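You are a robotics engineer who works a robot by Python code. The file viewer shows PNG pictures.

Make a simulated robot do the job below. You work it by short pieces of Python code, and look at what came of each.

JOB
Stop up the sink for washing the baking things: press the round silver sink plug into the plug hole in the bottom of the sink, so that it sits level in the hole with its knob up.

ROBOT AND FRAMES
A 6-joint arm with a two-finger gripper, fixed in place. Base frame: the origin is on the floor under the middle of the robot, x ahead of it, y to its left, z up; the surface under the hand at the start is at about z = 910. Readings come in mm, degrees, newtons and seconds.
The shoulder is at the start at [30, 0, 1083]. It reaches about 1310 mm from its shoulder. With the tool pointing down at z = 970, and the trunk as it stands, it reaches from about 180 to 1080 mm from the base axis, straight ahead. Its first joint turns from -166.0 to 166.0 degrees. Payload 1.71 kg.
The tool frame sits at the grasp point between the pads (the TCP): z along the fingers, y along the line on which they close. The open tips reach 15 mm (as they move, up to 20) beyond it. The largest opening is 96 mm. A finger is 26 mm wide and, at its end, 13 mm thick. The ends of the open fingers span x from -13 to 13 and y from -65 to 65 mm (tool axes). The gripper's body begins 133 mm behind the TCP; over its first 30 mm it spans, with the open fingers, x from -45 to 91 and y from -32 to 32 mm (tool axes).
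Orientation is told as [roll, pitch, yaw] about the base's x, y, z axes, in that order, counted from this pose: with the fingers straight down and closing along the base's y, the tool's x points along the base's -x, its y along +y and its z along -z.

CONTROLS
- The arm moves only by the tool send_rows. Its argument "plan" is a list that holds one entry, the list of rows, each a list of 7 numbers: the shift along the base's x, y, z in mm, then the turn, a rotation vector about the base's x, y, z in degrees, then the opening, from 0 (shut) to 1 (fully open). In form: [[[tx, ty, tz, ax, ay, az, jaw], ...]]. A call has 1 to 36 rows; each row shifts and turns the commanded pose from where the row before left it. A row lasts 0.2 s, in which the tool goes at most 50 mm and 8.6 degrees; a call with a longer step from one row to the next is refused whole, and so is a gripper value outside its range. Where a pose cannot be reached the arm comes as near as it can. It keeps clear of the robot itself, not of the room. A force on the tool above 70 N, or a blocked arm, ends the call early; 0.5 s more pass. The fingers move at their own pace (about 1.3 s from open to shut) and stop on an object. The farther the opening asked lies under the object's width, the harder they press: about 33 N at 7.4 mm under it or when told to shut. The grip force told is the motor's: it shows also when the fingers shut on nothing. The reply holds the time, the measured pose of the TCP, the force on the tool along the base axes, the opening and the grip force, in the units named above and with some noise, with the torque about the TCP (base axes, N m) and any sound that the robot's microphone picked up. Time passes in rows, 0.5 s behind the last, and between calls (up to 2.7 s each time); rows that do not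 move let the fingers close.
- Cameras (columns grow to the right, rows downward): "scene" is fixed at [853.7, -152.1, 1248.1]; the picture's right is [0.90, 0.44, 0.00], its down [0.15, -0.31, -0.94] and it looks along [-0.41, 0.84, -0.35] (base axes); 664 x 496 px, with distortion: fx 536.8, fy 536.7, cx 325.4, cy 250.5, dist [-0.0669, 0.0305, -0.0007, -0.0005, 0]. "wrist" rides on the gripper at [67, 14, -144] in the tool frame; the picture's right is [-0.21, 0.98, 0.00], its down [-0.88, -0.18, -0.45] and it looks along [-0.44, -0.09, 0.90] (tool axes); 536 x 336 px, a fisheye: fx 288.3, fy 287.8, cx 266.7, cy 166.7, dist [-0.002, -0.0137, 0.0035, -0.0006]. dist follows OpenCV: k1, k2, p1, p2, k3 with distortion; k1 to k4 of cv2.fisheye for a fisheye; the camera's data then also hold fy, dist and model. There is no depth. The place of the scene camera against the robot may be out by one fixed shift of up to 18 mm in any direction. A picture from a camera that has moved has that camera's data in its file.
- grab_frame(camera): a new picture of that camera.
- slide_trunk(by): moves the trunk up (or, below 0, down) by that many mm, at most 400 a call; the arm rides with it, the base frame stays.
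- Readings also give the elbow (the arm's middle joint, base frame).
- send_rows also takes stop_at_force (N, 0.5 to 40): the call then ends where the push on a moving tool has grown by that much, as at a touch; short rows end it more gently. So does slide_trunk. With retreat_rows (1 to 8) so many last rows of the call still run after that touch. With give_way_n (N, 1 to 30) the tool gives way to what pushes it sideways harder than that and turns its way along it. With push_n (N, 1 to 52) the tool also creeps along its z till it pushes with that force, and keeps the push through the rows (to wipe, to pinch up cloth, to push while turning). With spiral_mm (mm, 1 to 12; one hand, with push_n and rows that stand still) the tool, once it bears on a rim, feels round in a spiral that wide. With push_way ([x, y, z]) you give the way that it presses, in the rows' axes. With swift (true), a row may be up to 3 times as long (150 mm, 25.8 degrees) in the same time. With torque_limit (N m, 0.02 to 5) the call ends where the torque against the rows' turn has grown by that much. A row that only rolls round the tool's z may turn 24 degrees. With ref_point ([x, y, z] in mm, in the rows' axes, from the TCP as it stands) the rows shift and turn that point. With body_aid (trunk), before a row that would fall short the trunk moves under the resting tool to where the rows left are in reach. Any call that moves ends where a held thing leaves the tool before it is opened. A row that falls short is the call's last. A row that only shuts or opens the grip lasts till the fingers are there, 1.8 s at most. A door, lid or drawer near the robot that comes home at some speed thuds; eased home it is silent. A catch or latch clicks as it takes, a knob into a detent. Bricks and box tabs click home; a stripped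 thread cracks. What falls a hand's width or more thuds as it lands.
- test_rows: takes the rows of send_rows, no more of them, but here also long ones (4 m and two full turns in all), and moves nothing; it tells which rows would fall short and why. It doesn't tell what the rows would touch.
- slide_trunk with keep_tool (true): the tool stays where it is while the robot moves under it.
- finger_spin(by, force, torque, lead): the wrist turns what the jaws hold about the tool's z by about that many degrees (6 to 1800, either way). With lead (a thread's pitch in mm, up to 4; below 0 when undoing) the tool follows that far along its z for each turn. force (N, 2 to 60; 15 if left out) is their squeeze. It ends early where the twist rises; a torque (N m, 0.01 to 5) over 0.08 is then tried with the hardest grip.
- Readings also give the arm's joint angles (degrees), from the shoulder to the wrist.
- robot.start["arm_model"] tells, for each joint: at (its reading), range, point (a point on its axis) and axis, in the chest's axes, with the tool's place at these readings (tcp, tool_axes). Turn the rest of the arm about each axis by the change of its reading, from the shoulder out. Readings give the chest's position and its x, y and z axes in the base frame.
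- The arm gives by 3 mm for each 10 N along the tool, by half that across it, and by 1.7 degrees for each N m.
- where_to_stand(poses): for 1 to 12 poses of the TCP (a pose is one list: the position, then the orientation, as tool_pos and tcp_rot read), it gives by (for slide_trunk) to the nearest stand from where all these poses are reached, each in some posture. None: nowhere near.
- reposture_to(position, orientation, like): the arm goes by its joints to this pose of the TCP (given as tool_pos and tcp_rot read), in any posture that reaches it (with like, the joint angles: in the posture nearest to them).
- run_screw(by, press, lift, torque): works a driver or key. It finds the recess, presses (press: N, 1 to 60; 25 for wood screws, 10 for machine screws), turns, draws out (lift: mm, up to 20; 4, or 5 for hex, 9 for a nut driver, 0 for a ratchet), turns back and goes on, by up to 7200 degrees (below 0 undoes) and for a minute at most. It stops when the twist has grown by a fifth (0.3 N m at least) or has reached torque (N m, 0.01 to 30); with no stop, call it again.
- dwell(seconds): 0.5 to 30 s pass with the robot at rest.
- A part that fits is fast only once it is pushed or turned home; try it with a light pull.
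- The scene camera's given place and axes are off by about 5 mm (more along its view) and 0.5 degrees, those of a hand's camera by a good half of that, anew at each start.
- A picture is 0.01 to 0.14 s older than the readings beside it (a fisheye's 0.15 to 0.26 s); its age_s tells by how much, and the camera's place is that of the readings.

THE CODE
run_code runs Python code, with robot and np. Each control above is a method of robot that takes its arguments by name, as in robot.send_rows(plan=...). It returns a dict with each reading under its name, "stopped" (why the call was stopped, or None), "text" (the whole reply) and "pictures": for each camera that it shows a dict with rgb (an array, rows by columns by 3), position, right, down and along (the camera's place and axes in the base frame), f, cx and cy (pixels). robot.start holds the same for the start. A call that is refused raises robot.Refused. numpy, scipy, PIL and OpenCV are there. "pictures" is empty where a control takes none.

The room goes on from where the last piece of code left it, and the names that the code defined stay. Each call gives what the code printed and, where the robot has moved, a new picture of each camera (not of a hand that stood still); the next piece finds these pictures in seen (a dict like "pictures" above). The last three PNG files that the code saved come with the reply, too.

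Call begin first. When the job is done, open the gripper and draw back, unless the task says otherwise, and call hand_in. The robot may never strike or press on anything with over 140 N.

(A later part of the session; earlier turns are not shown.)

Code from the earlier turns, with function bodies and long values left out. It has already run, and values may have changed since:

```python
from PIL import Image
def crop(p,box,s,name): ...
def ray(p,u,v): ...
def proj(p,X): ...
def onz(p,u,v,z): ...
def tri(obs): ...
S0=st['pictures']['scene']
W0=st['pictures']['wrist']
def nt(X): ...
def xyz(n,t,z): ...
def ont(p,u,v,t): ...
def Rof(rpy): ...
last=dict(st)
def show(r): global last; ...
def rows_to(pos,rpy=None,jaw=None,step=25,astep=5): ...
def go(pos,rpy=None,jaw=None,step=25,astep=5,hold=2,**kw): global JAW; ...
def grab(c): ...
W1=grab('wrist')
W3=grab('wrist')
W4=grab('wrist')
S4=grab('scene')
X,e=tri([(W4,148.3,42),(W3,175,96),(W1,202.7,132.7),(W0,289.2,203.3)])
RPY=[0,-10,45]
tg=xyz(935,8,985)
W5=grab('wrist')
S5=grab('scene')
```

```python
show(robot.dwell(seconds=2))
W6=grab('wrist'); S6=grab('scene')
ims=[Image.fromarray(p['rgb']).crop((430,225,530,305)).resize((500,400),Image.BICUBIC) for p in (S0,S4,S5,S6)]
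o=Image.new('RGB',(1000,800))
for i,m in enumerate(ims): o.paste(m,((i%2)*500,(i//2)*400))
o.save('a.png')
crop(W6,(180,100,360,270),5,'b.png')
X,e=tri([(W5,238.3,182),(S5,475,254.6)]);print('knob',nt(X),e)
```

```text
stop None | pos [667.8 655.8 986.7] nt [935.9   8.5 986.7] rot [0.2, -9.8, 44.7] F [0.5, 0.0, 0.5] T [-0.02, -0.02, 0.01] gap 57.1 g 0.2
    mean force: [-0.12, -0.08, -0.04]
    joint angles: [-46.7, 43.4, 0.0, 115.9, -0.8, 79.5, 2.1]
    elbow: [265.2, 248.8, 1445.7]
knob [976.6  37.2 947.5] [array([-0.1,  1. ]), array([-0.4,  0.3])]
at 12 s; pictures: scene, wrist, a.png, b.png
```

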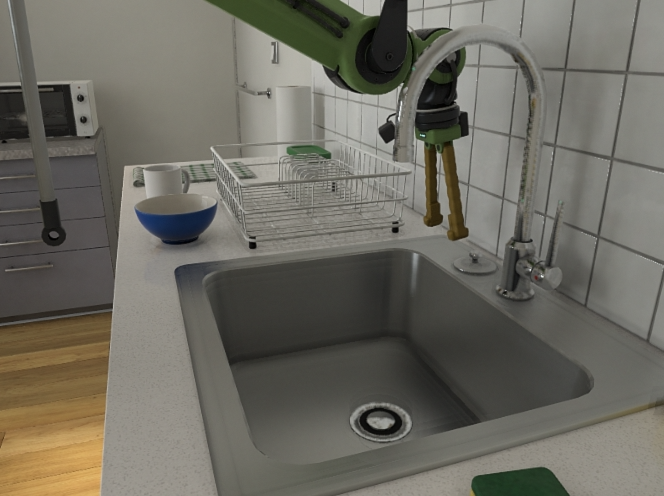

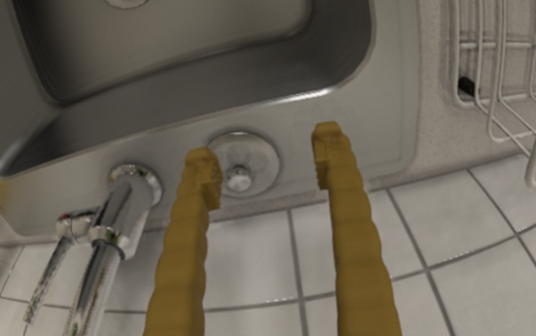

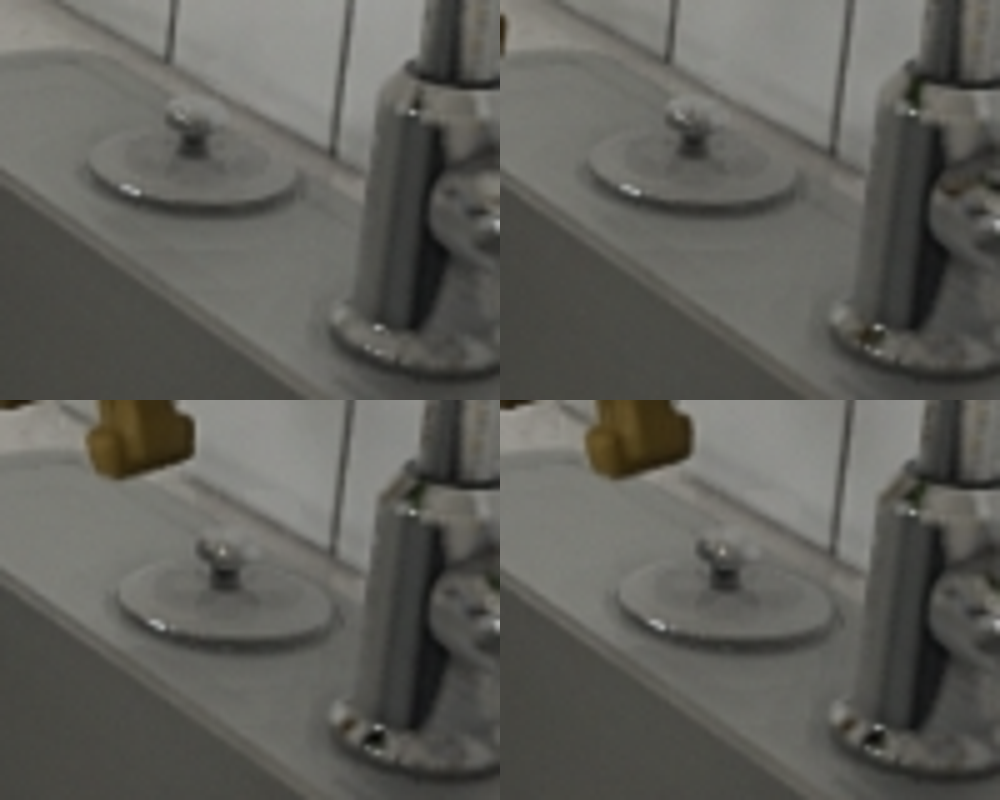

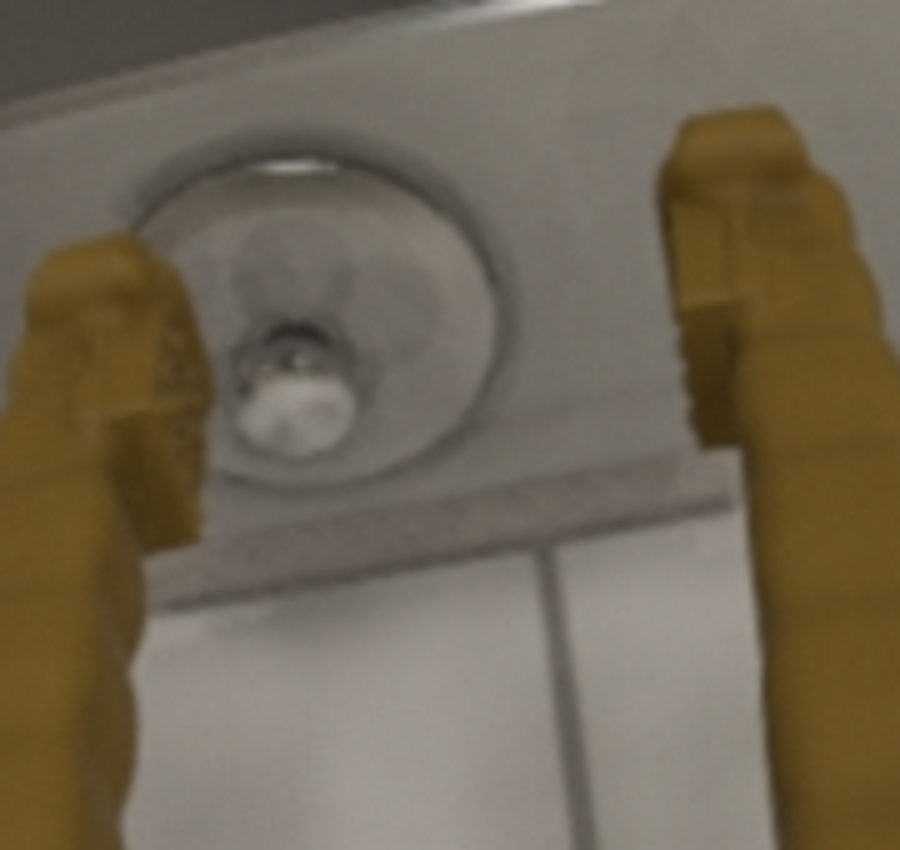

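```python
RPY=[0,-12,10]
zt=Rof(RPY)[:,2]; print(nt(zt*100))
K=xyz(977,37,943)
tg=K-zt*50
print(nt(tg),robot.test_rows(plan=[rows_to(tg,RPY)])['text'])
go(tg,RPY,jaw=0.5,step=8,astep=3,hold=3)
W7=grab('wrist'); S7=grab('scene'); crop(W7,(180,70,360,240),5,'a.png'); crop(S7,(300,0,560,300),3,'b.png')
```

```text
[ 17.   11.9 -97.8]
[968.5  31.  991.9] every row is in reach
stop None | pos [705.6 662.7 990.9] nt [967.5  30.3 990.9] rot [0.1, -11.8, 10.0] F [-0.3, -0.3, 0.0] T [0.01, -0.02, -0.02] gap 48.0 g 0.1
    mean force: [-0.15, 0.34, -0.04]
    joint angles: [-47.2, 47.0, 0.0, 112.5, -8.0, 80.0, 37.9]
    elbow: [277.5, 271.3, 1424.4]
    joints allow a turn about the tool's z of: [130.0, -210.0]
at 15 s; pictures: scene, wrist, a.png, b.png
```

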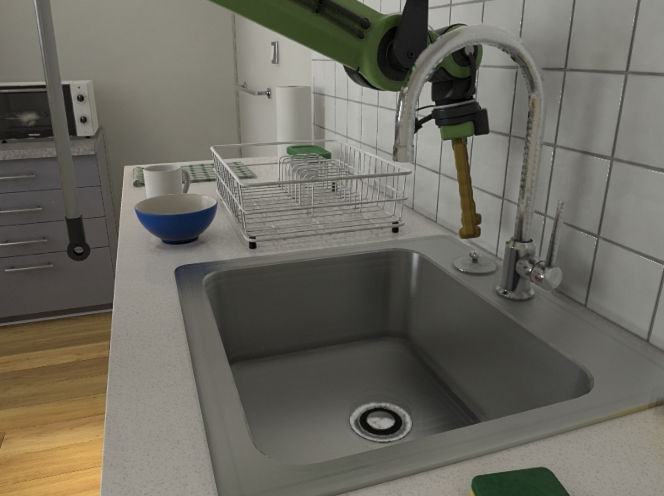

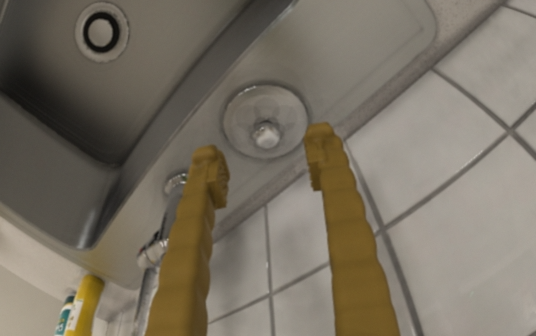

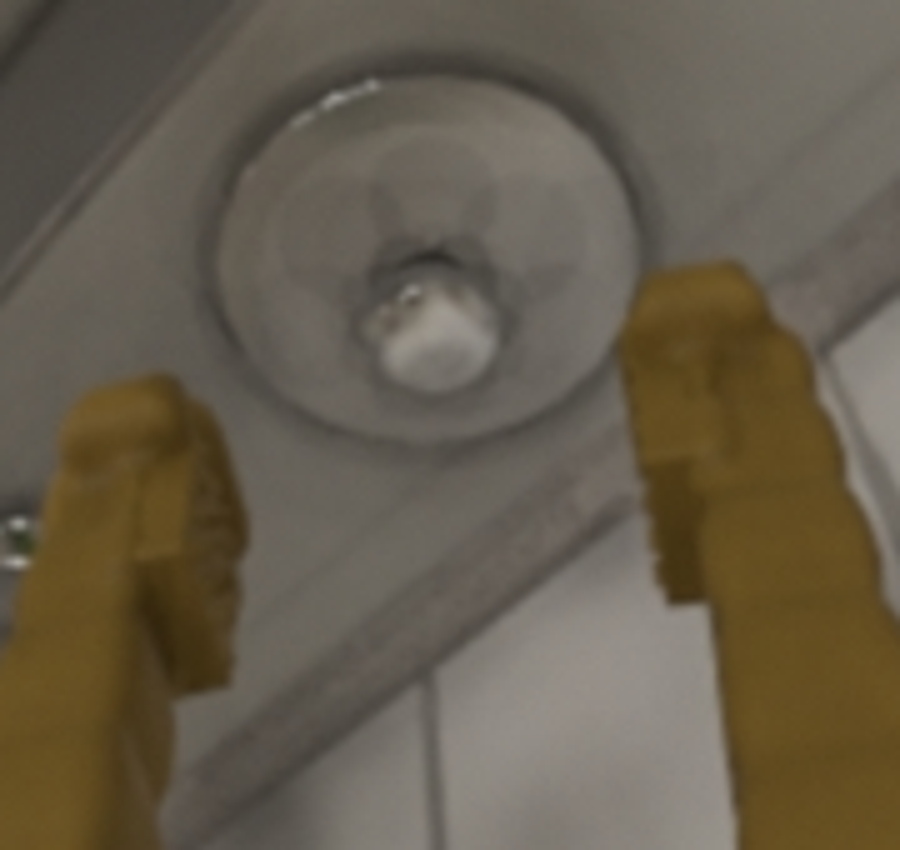

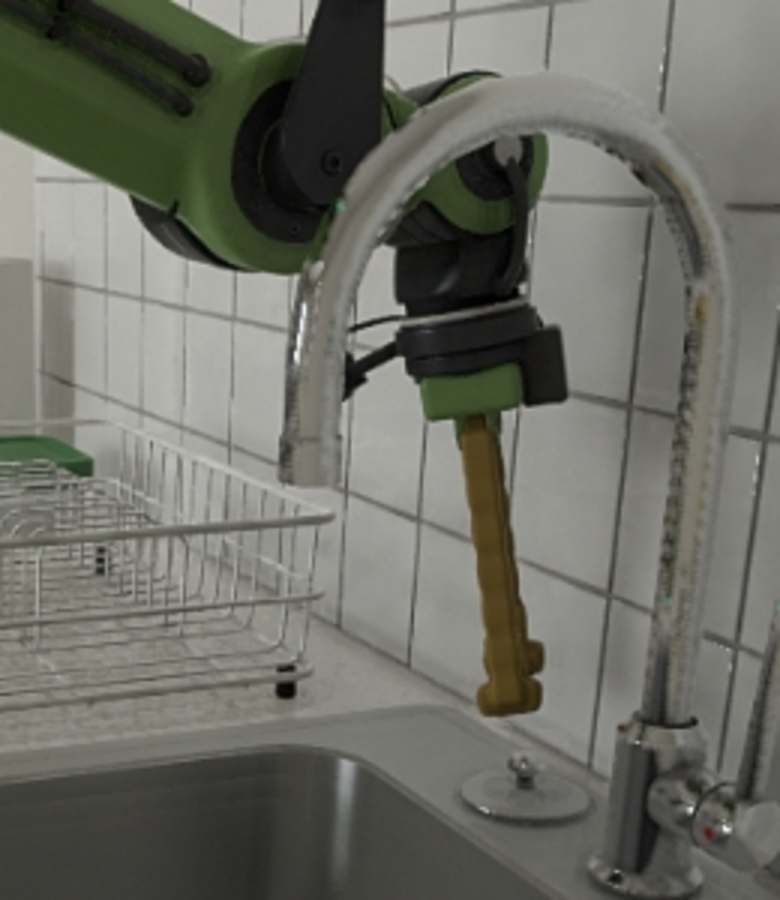

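```python
from PIL import ImageDraw
def cp(x,y,box,s): return (x/s+box[0]-.5,y/s+box[1]-.5)
def over(p,box,s,name,lines=(),pts=()):
    im=Image.fromarray(p['rgb']).crop(box); im=im.resize((im.width*s,im.height*s),Image.BICUBIC); d=ImageDraw.Draw(im)
    f=lambda X:[tuple(q) for q in (proj(p,X)+.5-np.array(box[:2]))*s]
    for L in lines: d.line(f(L),fill=(0,255,0),width=1)
    for X in pts:
        q=f(X)[0]; d.ellipse([q[0]-3,q[1]-3,q[0]+3,q[1]+3],outline=(255,0,0))
    im.save(name)
def tool(P,r=None):
    r=r or last; return np.array(r['tool_pos'])+np.atleast_2d(P)@Rof(r['tcp_rot']).T
def circ(c,r):
    a=np.linspace(0,2*np.pi,49); return np.array(c)+np.stack([r*np.cos(a),r*np.sin(a),0*a],1)
k7=cp(432,330,(180,70),5); k6=cp(296,403,(180,100),5); ks=cp(522,766,(300,0),3)
X,e=tri([(W7,*k7),(W6,*k6)]);print('knob w',nt(X),e)
X2,e=tri([(W7,*k7),(W6,*k6),(S7,*ks)]);print('knob all',nt(X2),e)
g=last['finger_gap']/2
L=[tool([[-13,s*g,17],[13,s*g,17],[13,s*g,-17],[-13,s*g,-17],[-13,s*g,17]]) for s in (1,-1)]+[tool([[0,0,0],[0,0,60]])]
over(W7,(180,70,360,240),5,'a.png',L,[X,tool([0,0,0])[0]])
over(S7,(430,190,520,290),9,'b.png',L,[X,tool([0,0,0])[0]])
```

```text
knob w [977.5  37.5 943.5] [array([ 0.2, -0.9]), array([-0.6,  0.7])]
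knob all [975.3  36.2 947.2] [array([-0.6, -1.1]), array([0.1, 1.3]), array([0.1, 0.1])]
at 15 s; pictures: a.png, b.png
```

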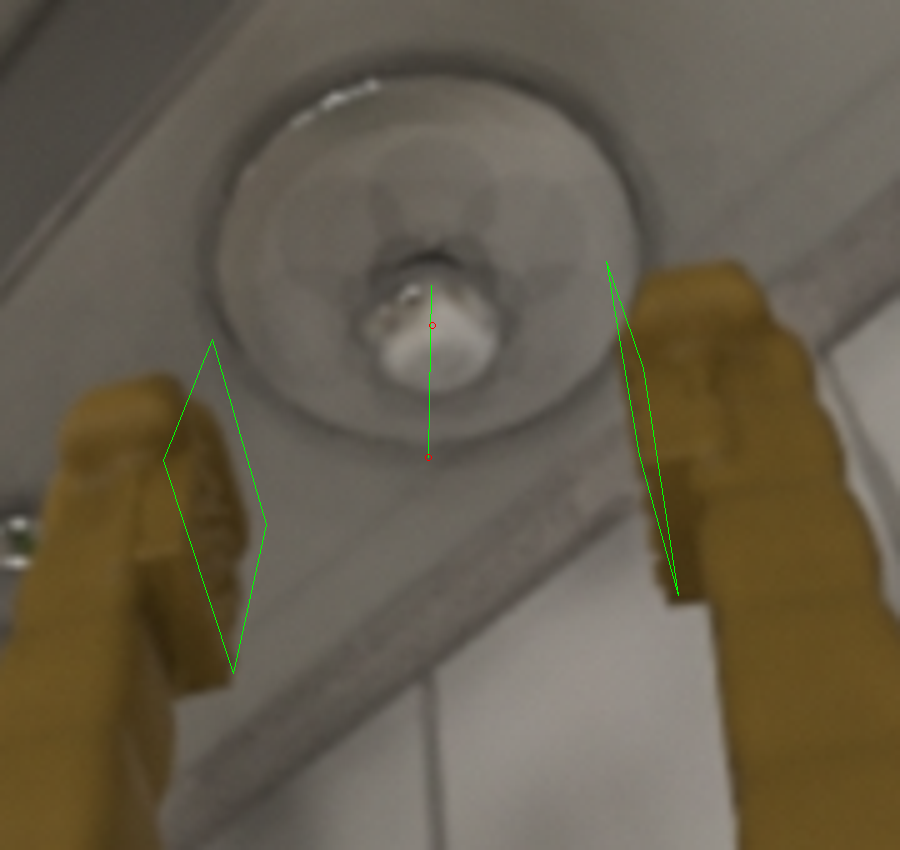

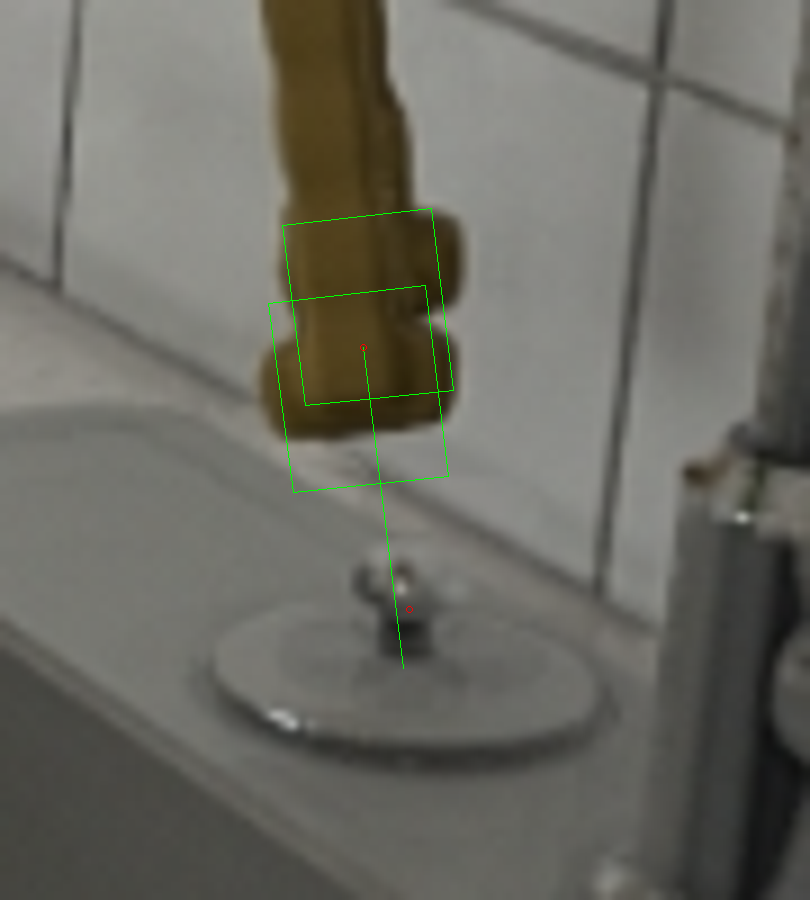

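```python
K=xyz(978.5,38,937)
go(K-zt*40,RPY,jaw=0.38,step=8,hold=4)
go(K-zt*19,RPY,step=4,hold=2,stop_at_force=4)
W8=grab('wrist'); S8=grab('scene'); crop(W8,(190,80,350,240),6,'a.png'); crop(S8,(435,215,515,295),11,'b.png')
```

```text
stop None | pos [709.6 662.9 976.3] nt [970.5  33.  976.3] rot [0.1, -12.3, 10.0] F [-0.5, -0.1, -0.2] T [0.0, 0.01, -0.04] gap 36.1 g 0.0
    mean force: [-0.03, 0.03, -0.05]
    joint angles: [-47.1, 48.0, 0.0, 113.6, -8.1, 79.5, 37.8]
    elbow: [280.4, 272.8, 1414.4]
    joints allow a turn about the tool's z of: [130.0, -210.0]
stop None | pos [715.9 665.4 954.5] nt [976.7  35.7 954.5] rot [-0.2, -12.0, 9.9] F [-0.1, 1.0, 0.0] T [0.0, -0.03, -0.01] gap 36.1 g 0.0
    mean force: [0.14, 0.14, 0.05]
    joint angles: [-46.9, 49.8, 0.0, 114.8, -8.1, 79.9, 37.6]
    elbow: [291.5, 278.0, 1404.3]
    joints allow a turn about the tool's z of: [130.0, -200.0]
at 18 s; pictures: scene, wrist, a.png, b.png
```

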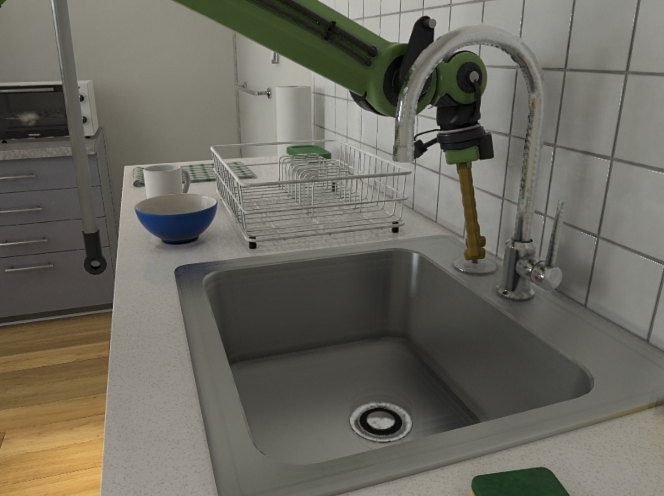

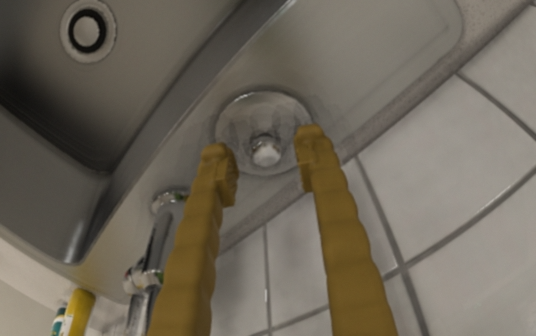

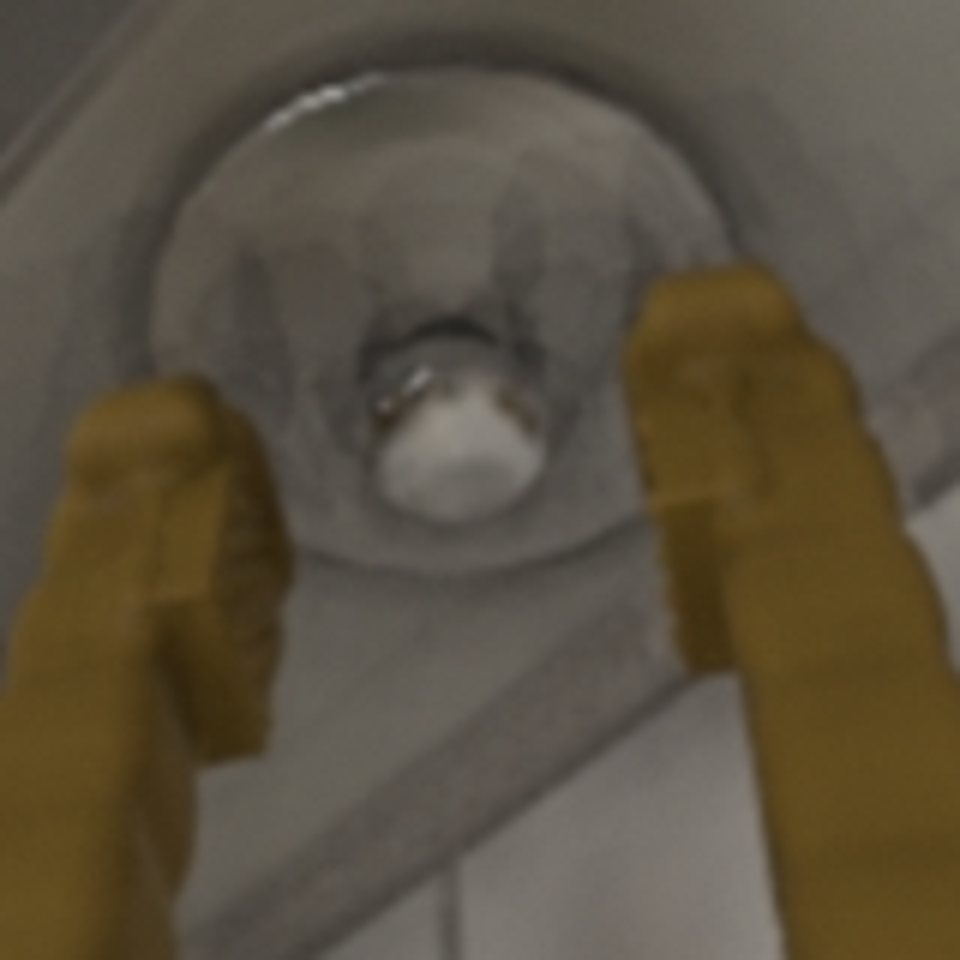

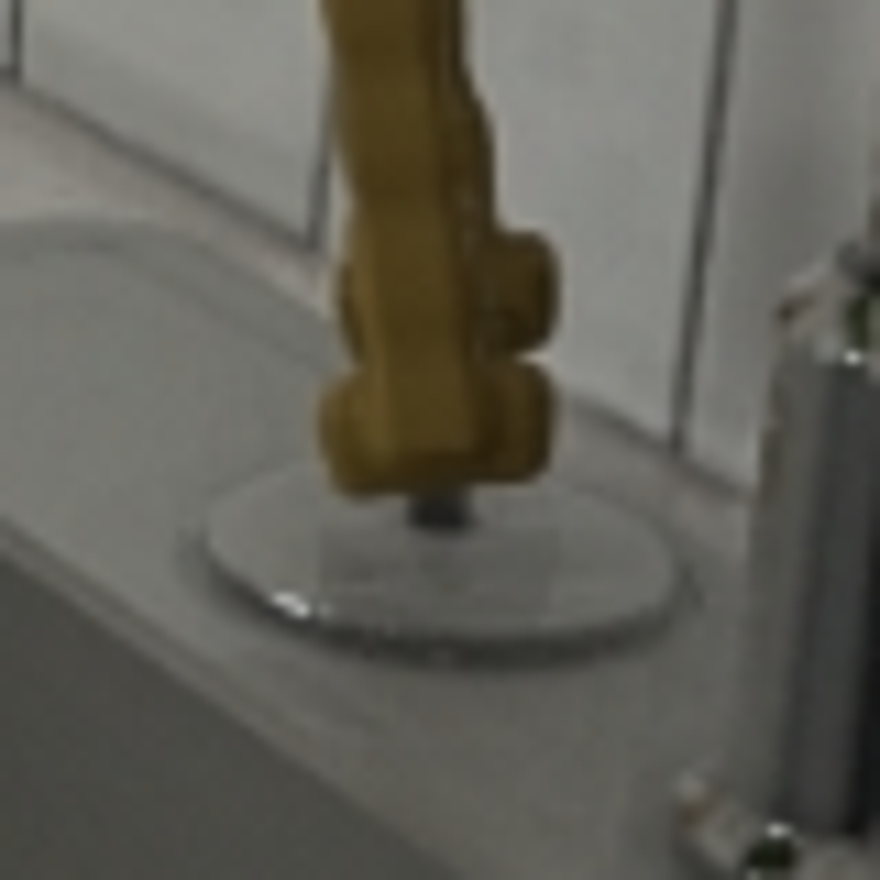

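```python
go(xyz(977.5,37,936),RPY,step=1.2,hold=0,stop_at_force=2.5)
show(robot.dwell(seconds=0.5))
W9=grab('wrist'); S9=grab('scene'); crop(W9,(190,80,350,240),6,'a.png'); crop(S9,(435,215,515,295),11,'b.png')
```

```text
stop stopped in row 15: the force on the tool changed by as much as was asked; the commanded pose now lies on the row's line, as far along as the tool got | pos [717.3 663.7 940.3] nt [976.5  37.9 940.3] rot [-0.1, -12.0, 9.9] F [-0.8, 0.8, 1.2] T [0.06, 0.01, -0.02] gap 36.1 g 0.2
    joint angles: [-46.8, 50.6, 0.0, 116.0, -8.1, 79.8, 37.4]
    elbow: [293.9, 282.4, 1401.8]
    joints allow a turn about the tool's z of: [130.0, -200.0]
    stopped in row 15: the force on the tool changed by as much as was asked; the commanded pose now lies on the row's line, as far along as the tool got
stop None | pos [717.3 663.7 940.3] nt [976.5  37.9 940.3] rot [-0.2, -12.0, 9.9] F [-0.5, 0.7, 1.5] T [0.0, 0.03, 0.04] gap 36.1 g 0.2
    mean force: [-0.4, 0.15, 0.55]
    joint angles: [-46.8, 50.6, 0.0, 116.0, -8.1, 79.9, 37.4]
    elbow: [293.9, 282.4, 1401.8]
at 22 s; pictures: scene, wrist, a.png, b.png
```

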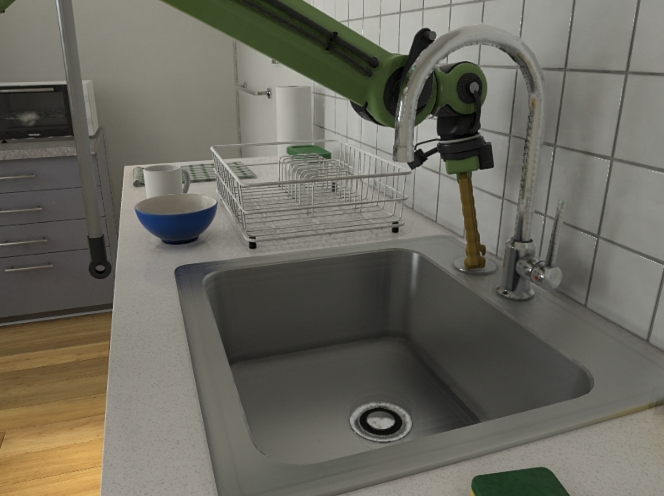

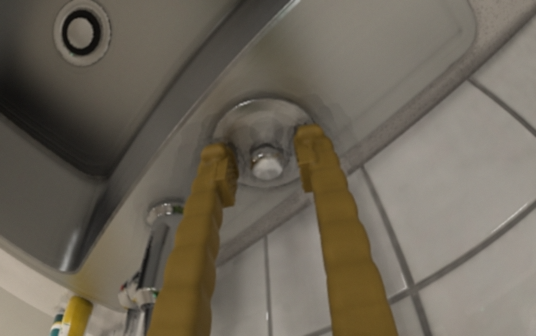

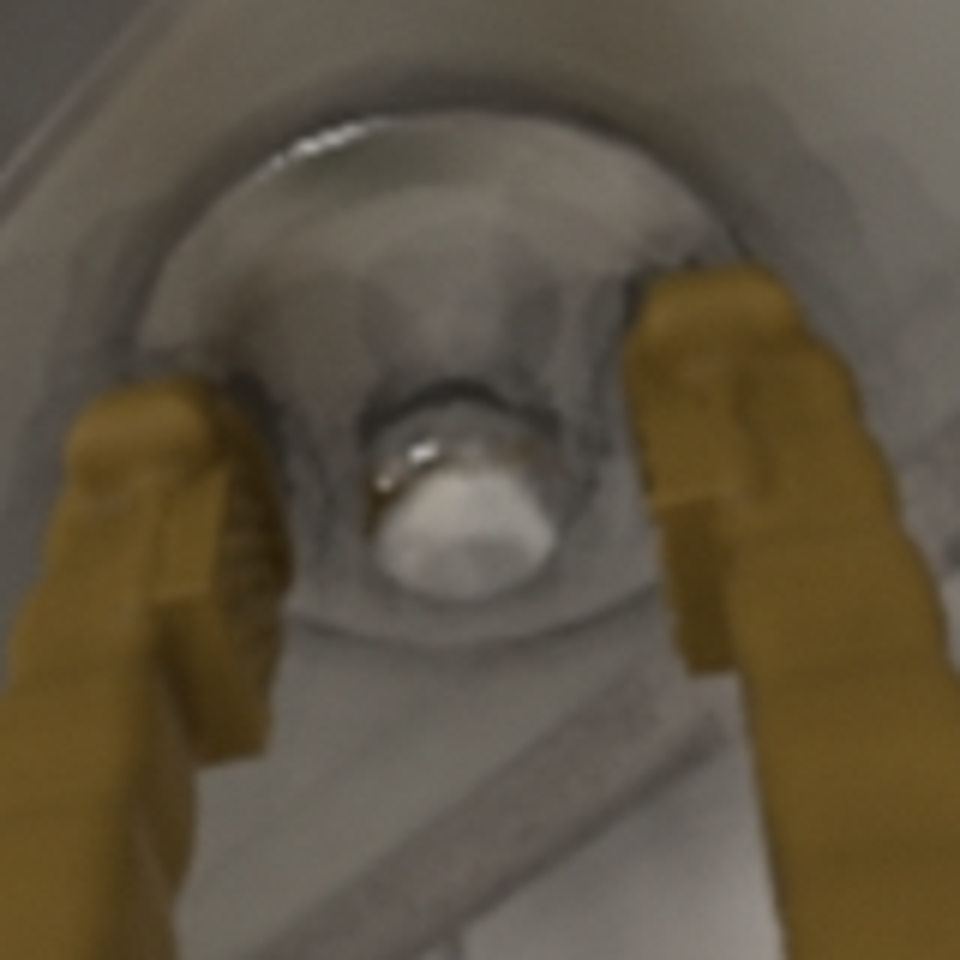

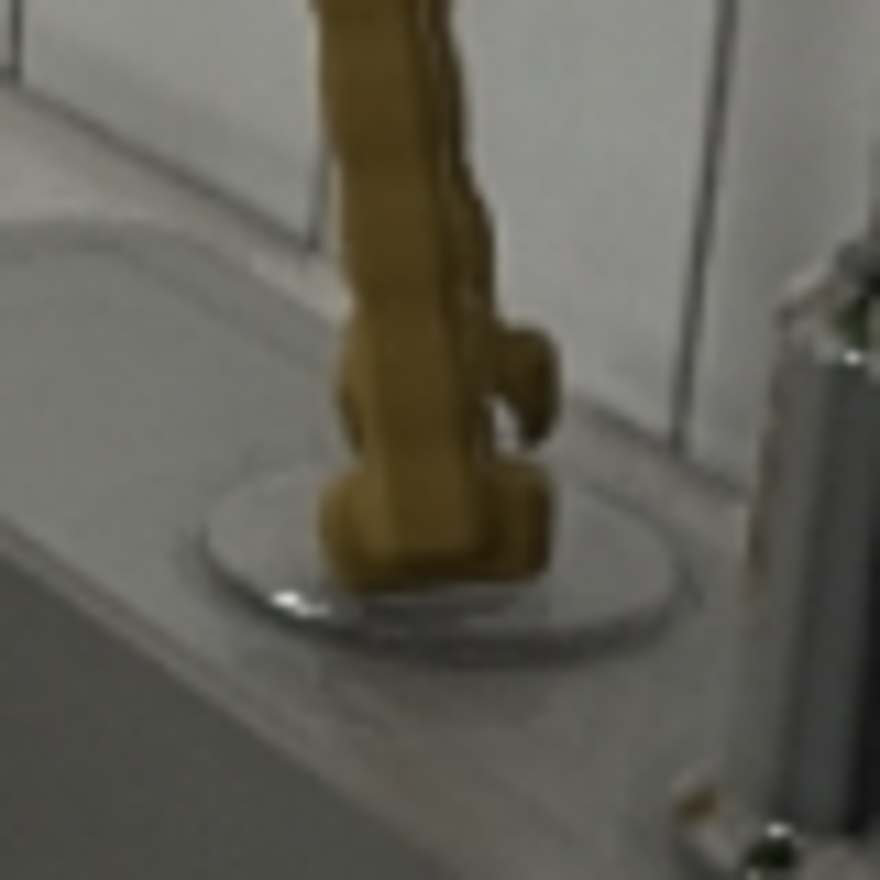

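```python
go(xyz(977,37.7,943.5),RPY,step=2,hold=2)
JAW=0.0
show(robot.send_rows(plan=[[[0,0,0,0,0,0,0.27],[0,0,0,0,0,0,0.2],[0,0,0,0,0,0,0.1],[0,0,0,0,0,0,0.0],[0,0,0,0,0,0,0.0],[0,0,0,0,0,0,0.0]]]))
G=dict(last)
W10=grab('wrist'); S10=grab('scene'); crop(W10,(190,80,350,240),6,'a.png'); crop(S10,(435,215,515,295),11,'b.png')
```

```text
stop None | pos [718.6 664.5 943.5] nt [978.   38.3 943.5] rot [0.1, -11.8, 10.4] F [-0.7, -0.7, 0.0] T [0.01, -0.04, -0.02] gap 36.1 g 0.0
    mean force: [0.18, 0.12, 0.24]
    joint angles: [-46.7, 50.5, 0.0, 115.6, -7.7, 79.8, 37.0]
    elbow: [295.3, 281.4, 1401.1]
    joints allow a turn about the tool's z of: [130.0, -200.0]
stop None | pos [717.4 666.3 943.5] nt [978.4  36.1 943.5] rot [0.2, -11.9, 10.4] F [-0.2, -0.7, 0.5] T [-0.03, 0.02, -0.01] gap 20.9 g 29.3
    mean force: [0.25, 0.04, 0.35]
    joint angles: [-46.7, 50.5, 0.0, 115.8, -7.7, 79.6, 37.1]
    elbow: [293.3, 277.1, 1401.0]
    joints allow a turn about the tool's z of: [130.0, -200.0]
at 26 s; pictures: scene, wrist, a.png, b.png
```

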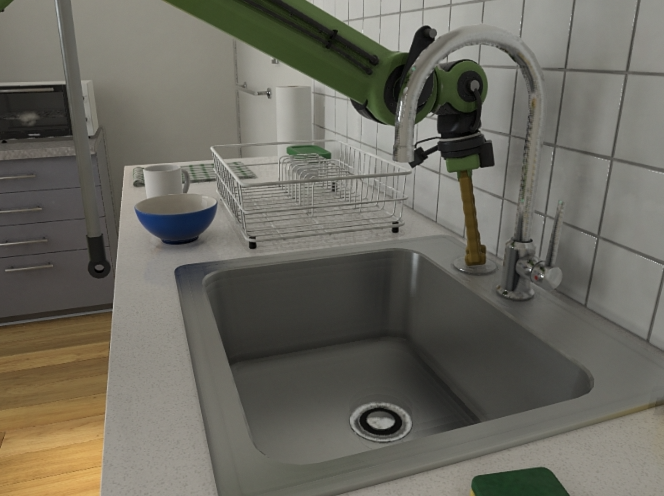

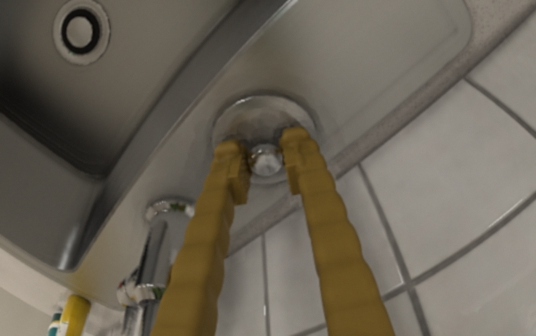

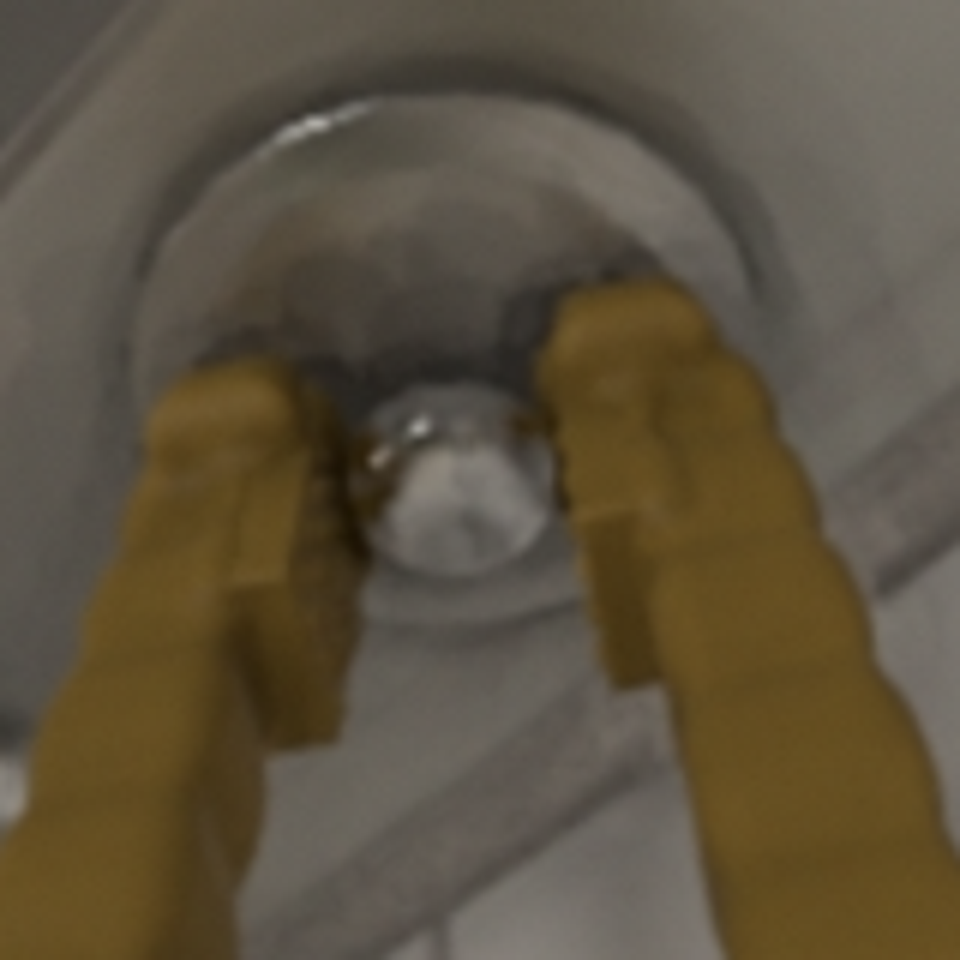

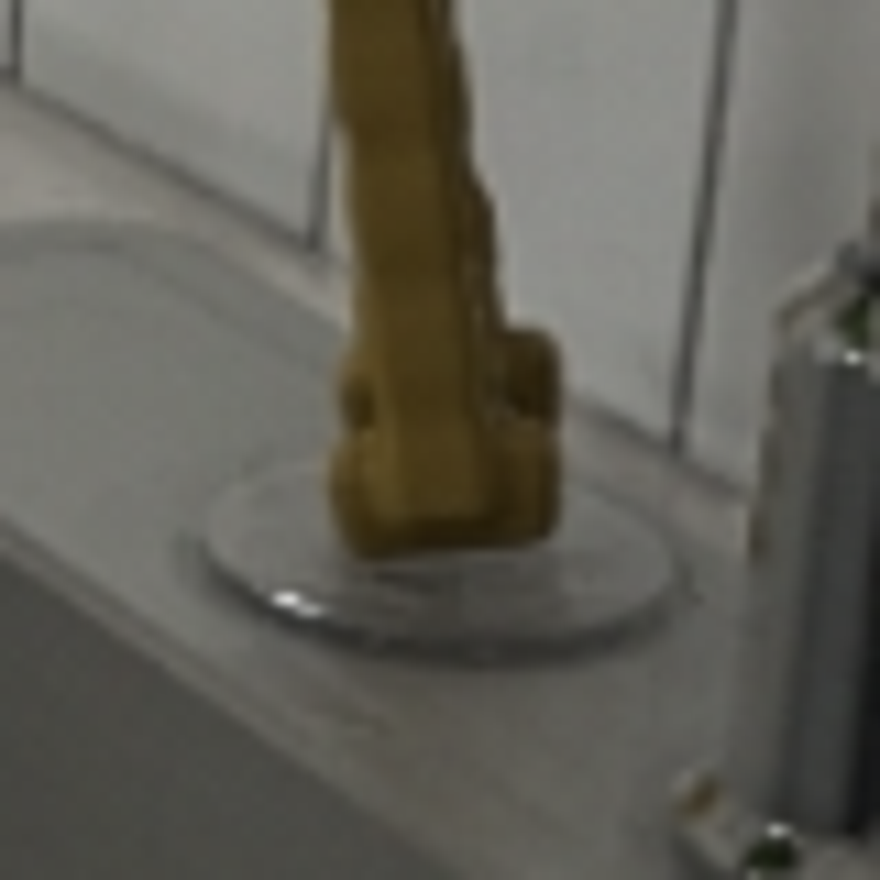

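```python
go(xyz(977,35,960),RPY,step=4,hold=0)
go(xyz(955,15,1000),RPY,step=8,hold=3)
W11=grab('wrist'); S11=grab('scene'); crop(W11,(190,80,350,240),6,'a.png'); 
q=proj(S11,last['tool_pos'])[0].astype(int); crop(S11,(q[0]-40,q[1]-40,q[0]+40,q[1]+40),11,'b.png')
```

```text
stop None | pos [715.5 664.7 961.4] nt [975.9  35.9 961.4] rot [-0.3, -12.1, 9.9] F [0.5, -1.5, -0.3] T [-0.05, -0.01, 0.0] gap 20.9 g 28.5
    joint angles: [-46.9, 49.4, 0.0, 114.4, -8.2, 79.9, 37.8]
    elbow: [289.9, 278.2, 1407.4]
    joints allow a turn about the tool's z of: [130.0, -210.0]
stop None | pos [687.4 666.3 997.2] nt [957.2  14.9 997.2] rot [0.4, -12.0, 9.8] F [-0.8, -0.1, -0.2] T [0.02, -0.02, 0.02] gap 20.9 g 28.9
    mean force: [-0.16, -0.55, -0.39]
    joint angles: [-48.2, 45.3, 0.0, 113.0, -8.0, 79.9, 39.1]
    elbow: [265.7, 264.7, 1433.4]
    joints allow a turn about the tool's z of: [130.0, -210.0]
at 30 s; pictures: scene, wrist, a.png, b.png
```

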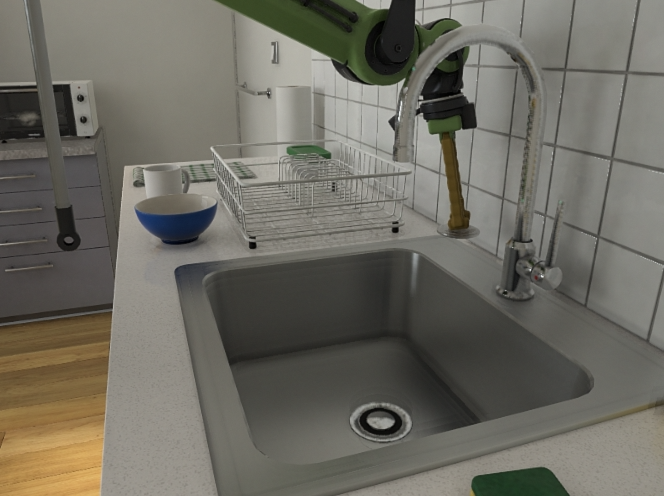

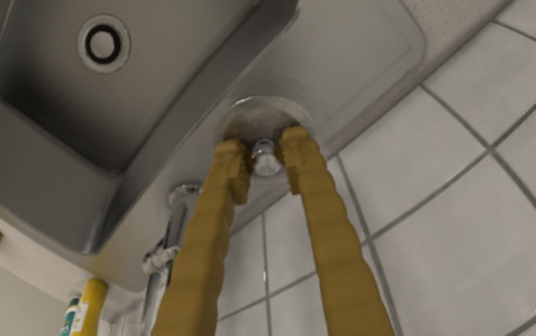

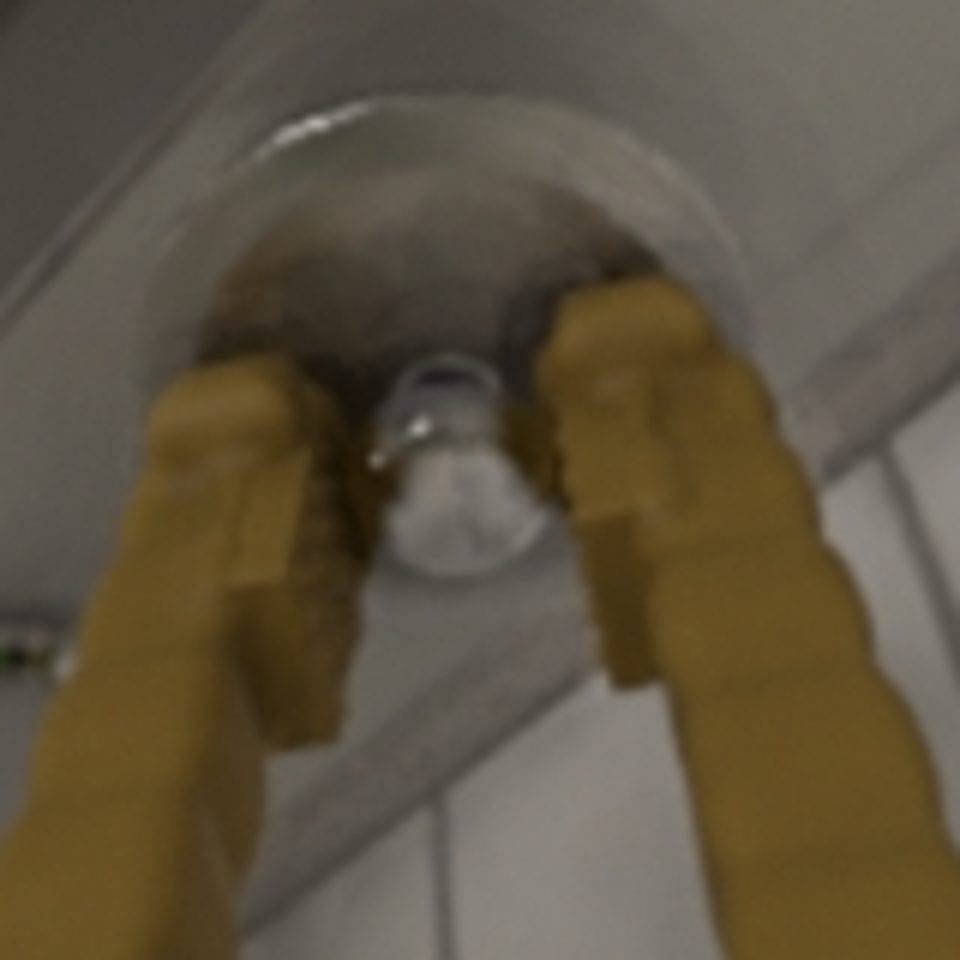

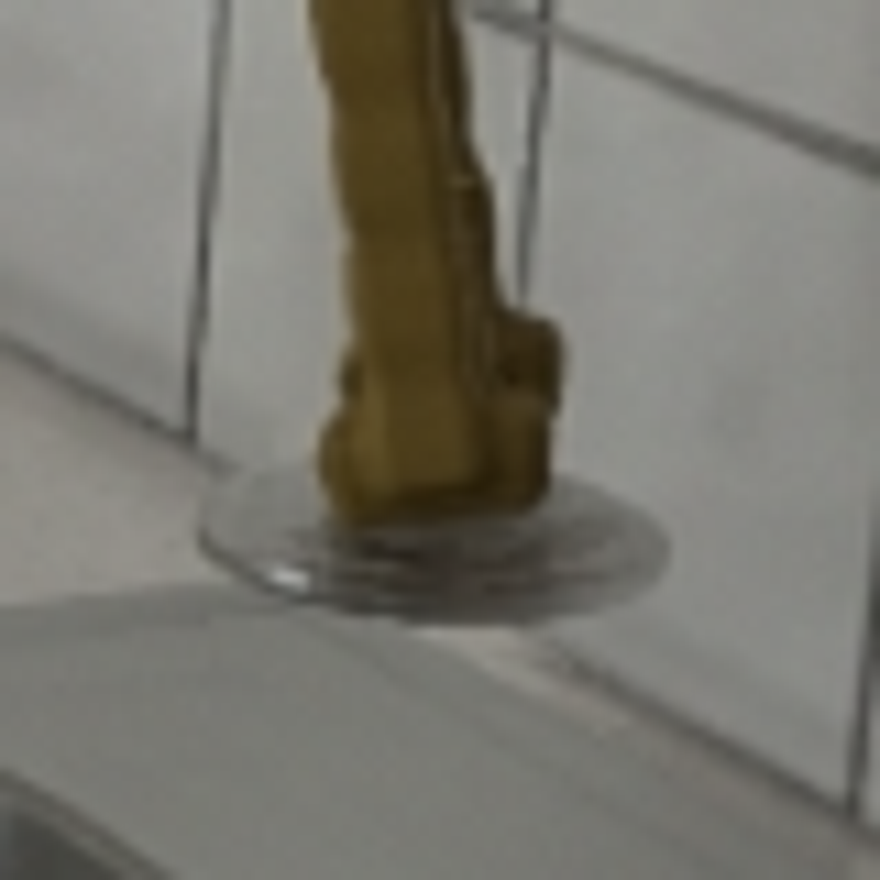

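```python
go(xyz(780,-10,1030),RPY,step=18,hold=0)
go(xyz(640,20,1120),RPY,step=18,hold=0)
go(xyz(620,140,1260),RPY,step=18,hold=4)
P12=dict(last)
W12=grab('wrist'); S12=grab('scene'); crop(W12,(190,80,350,240),6,'a.png'); 
q=proj(S12,last['tool_pos'])[0].astype(int); print(q); B12=(q[0]-45,q[1]-40,q[0]+45,q[1]+50); crop(S12,B12,11,'b.png')
```

```text
stop None | pos [ 543.   557.9 1032.2] nt [ 778.5  -10.5 1032.2] rot [-0.2, -11.7, 10.0] F [0.3, -0.4, -0.4] T [0.01, 0.01, 0.02] gap 20.9 g 29.2
    joint angles: [-51.1, 25.7, 0.0, 122.4, -8.7, 80.7, 41.9]
    elbow: [163.5, 169.7, 1533.7]
    joints allow a turn about the tool's z of: [130.0, -210.0]
stop None | pos [ 467.5  439.  1119.4] nt [ 641.    20.2 1119.4] rot [-0.1, -12.0, 9.9] F [0.0, -0.9, -0.4] T [0.0, 0.04, 0.04] gap 20.9 g 29.2
    joint angles: [-49.7, 5.9, 0.0, 116.7, -8.6, 80.2, 40.5]
    elbow: [63.3, 38.7, 1580.1]
    joints allow a turn about the tool's z of: [130.0, -210.0]
stop None | pos [ 537.5  337.6 1260.1] nt [ 618.8  141.4 1260.1] rot [0.2, -12.3, 10.0] F [-1.2, 0.3, -0.2] T [-0.03, -0.01, 0.0] gap 20.4 g 28.9
    mean force: [0.51, -0.29, -0.35]
    joint angles: [-37.3, -1.6, 0.0, 98.5, -6.2, 78.2, 28.0]
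    elbow: [19.5, -6.9, 1582.8]
    joints allow a turn about the tool's z of: [140.0, -190.0]
[258  41]
at 38 s; pictures: scene, wrist, a.png, b.png
```

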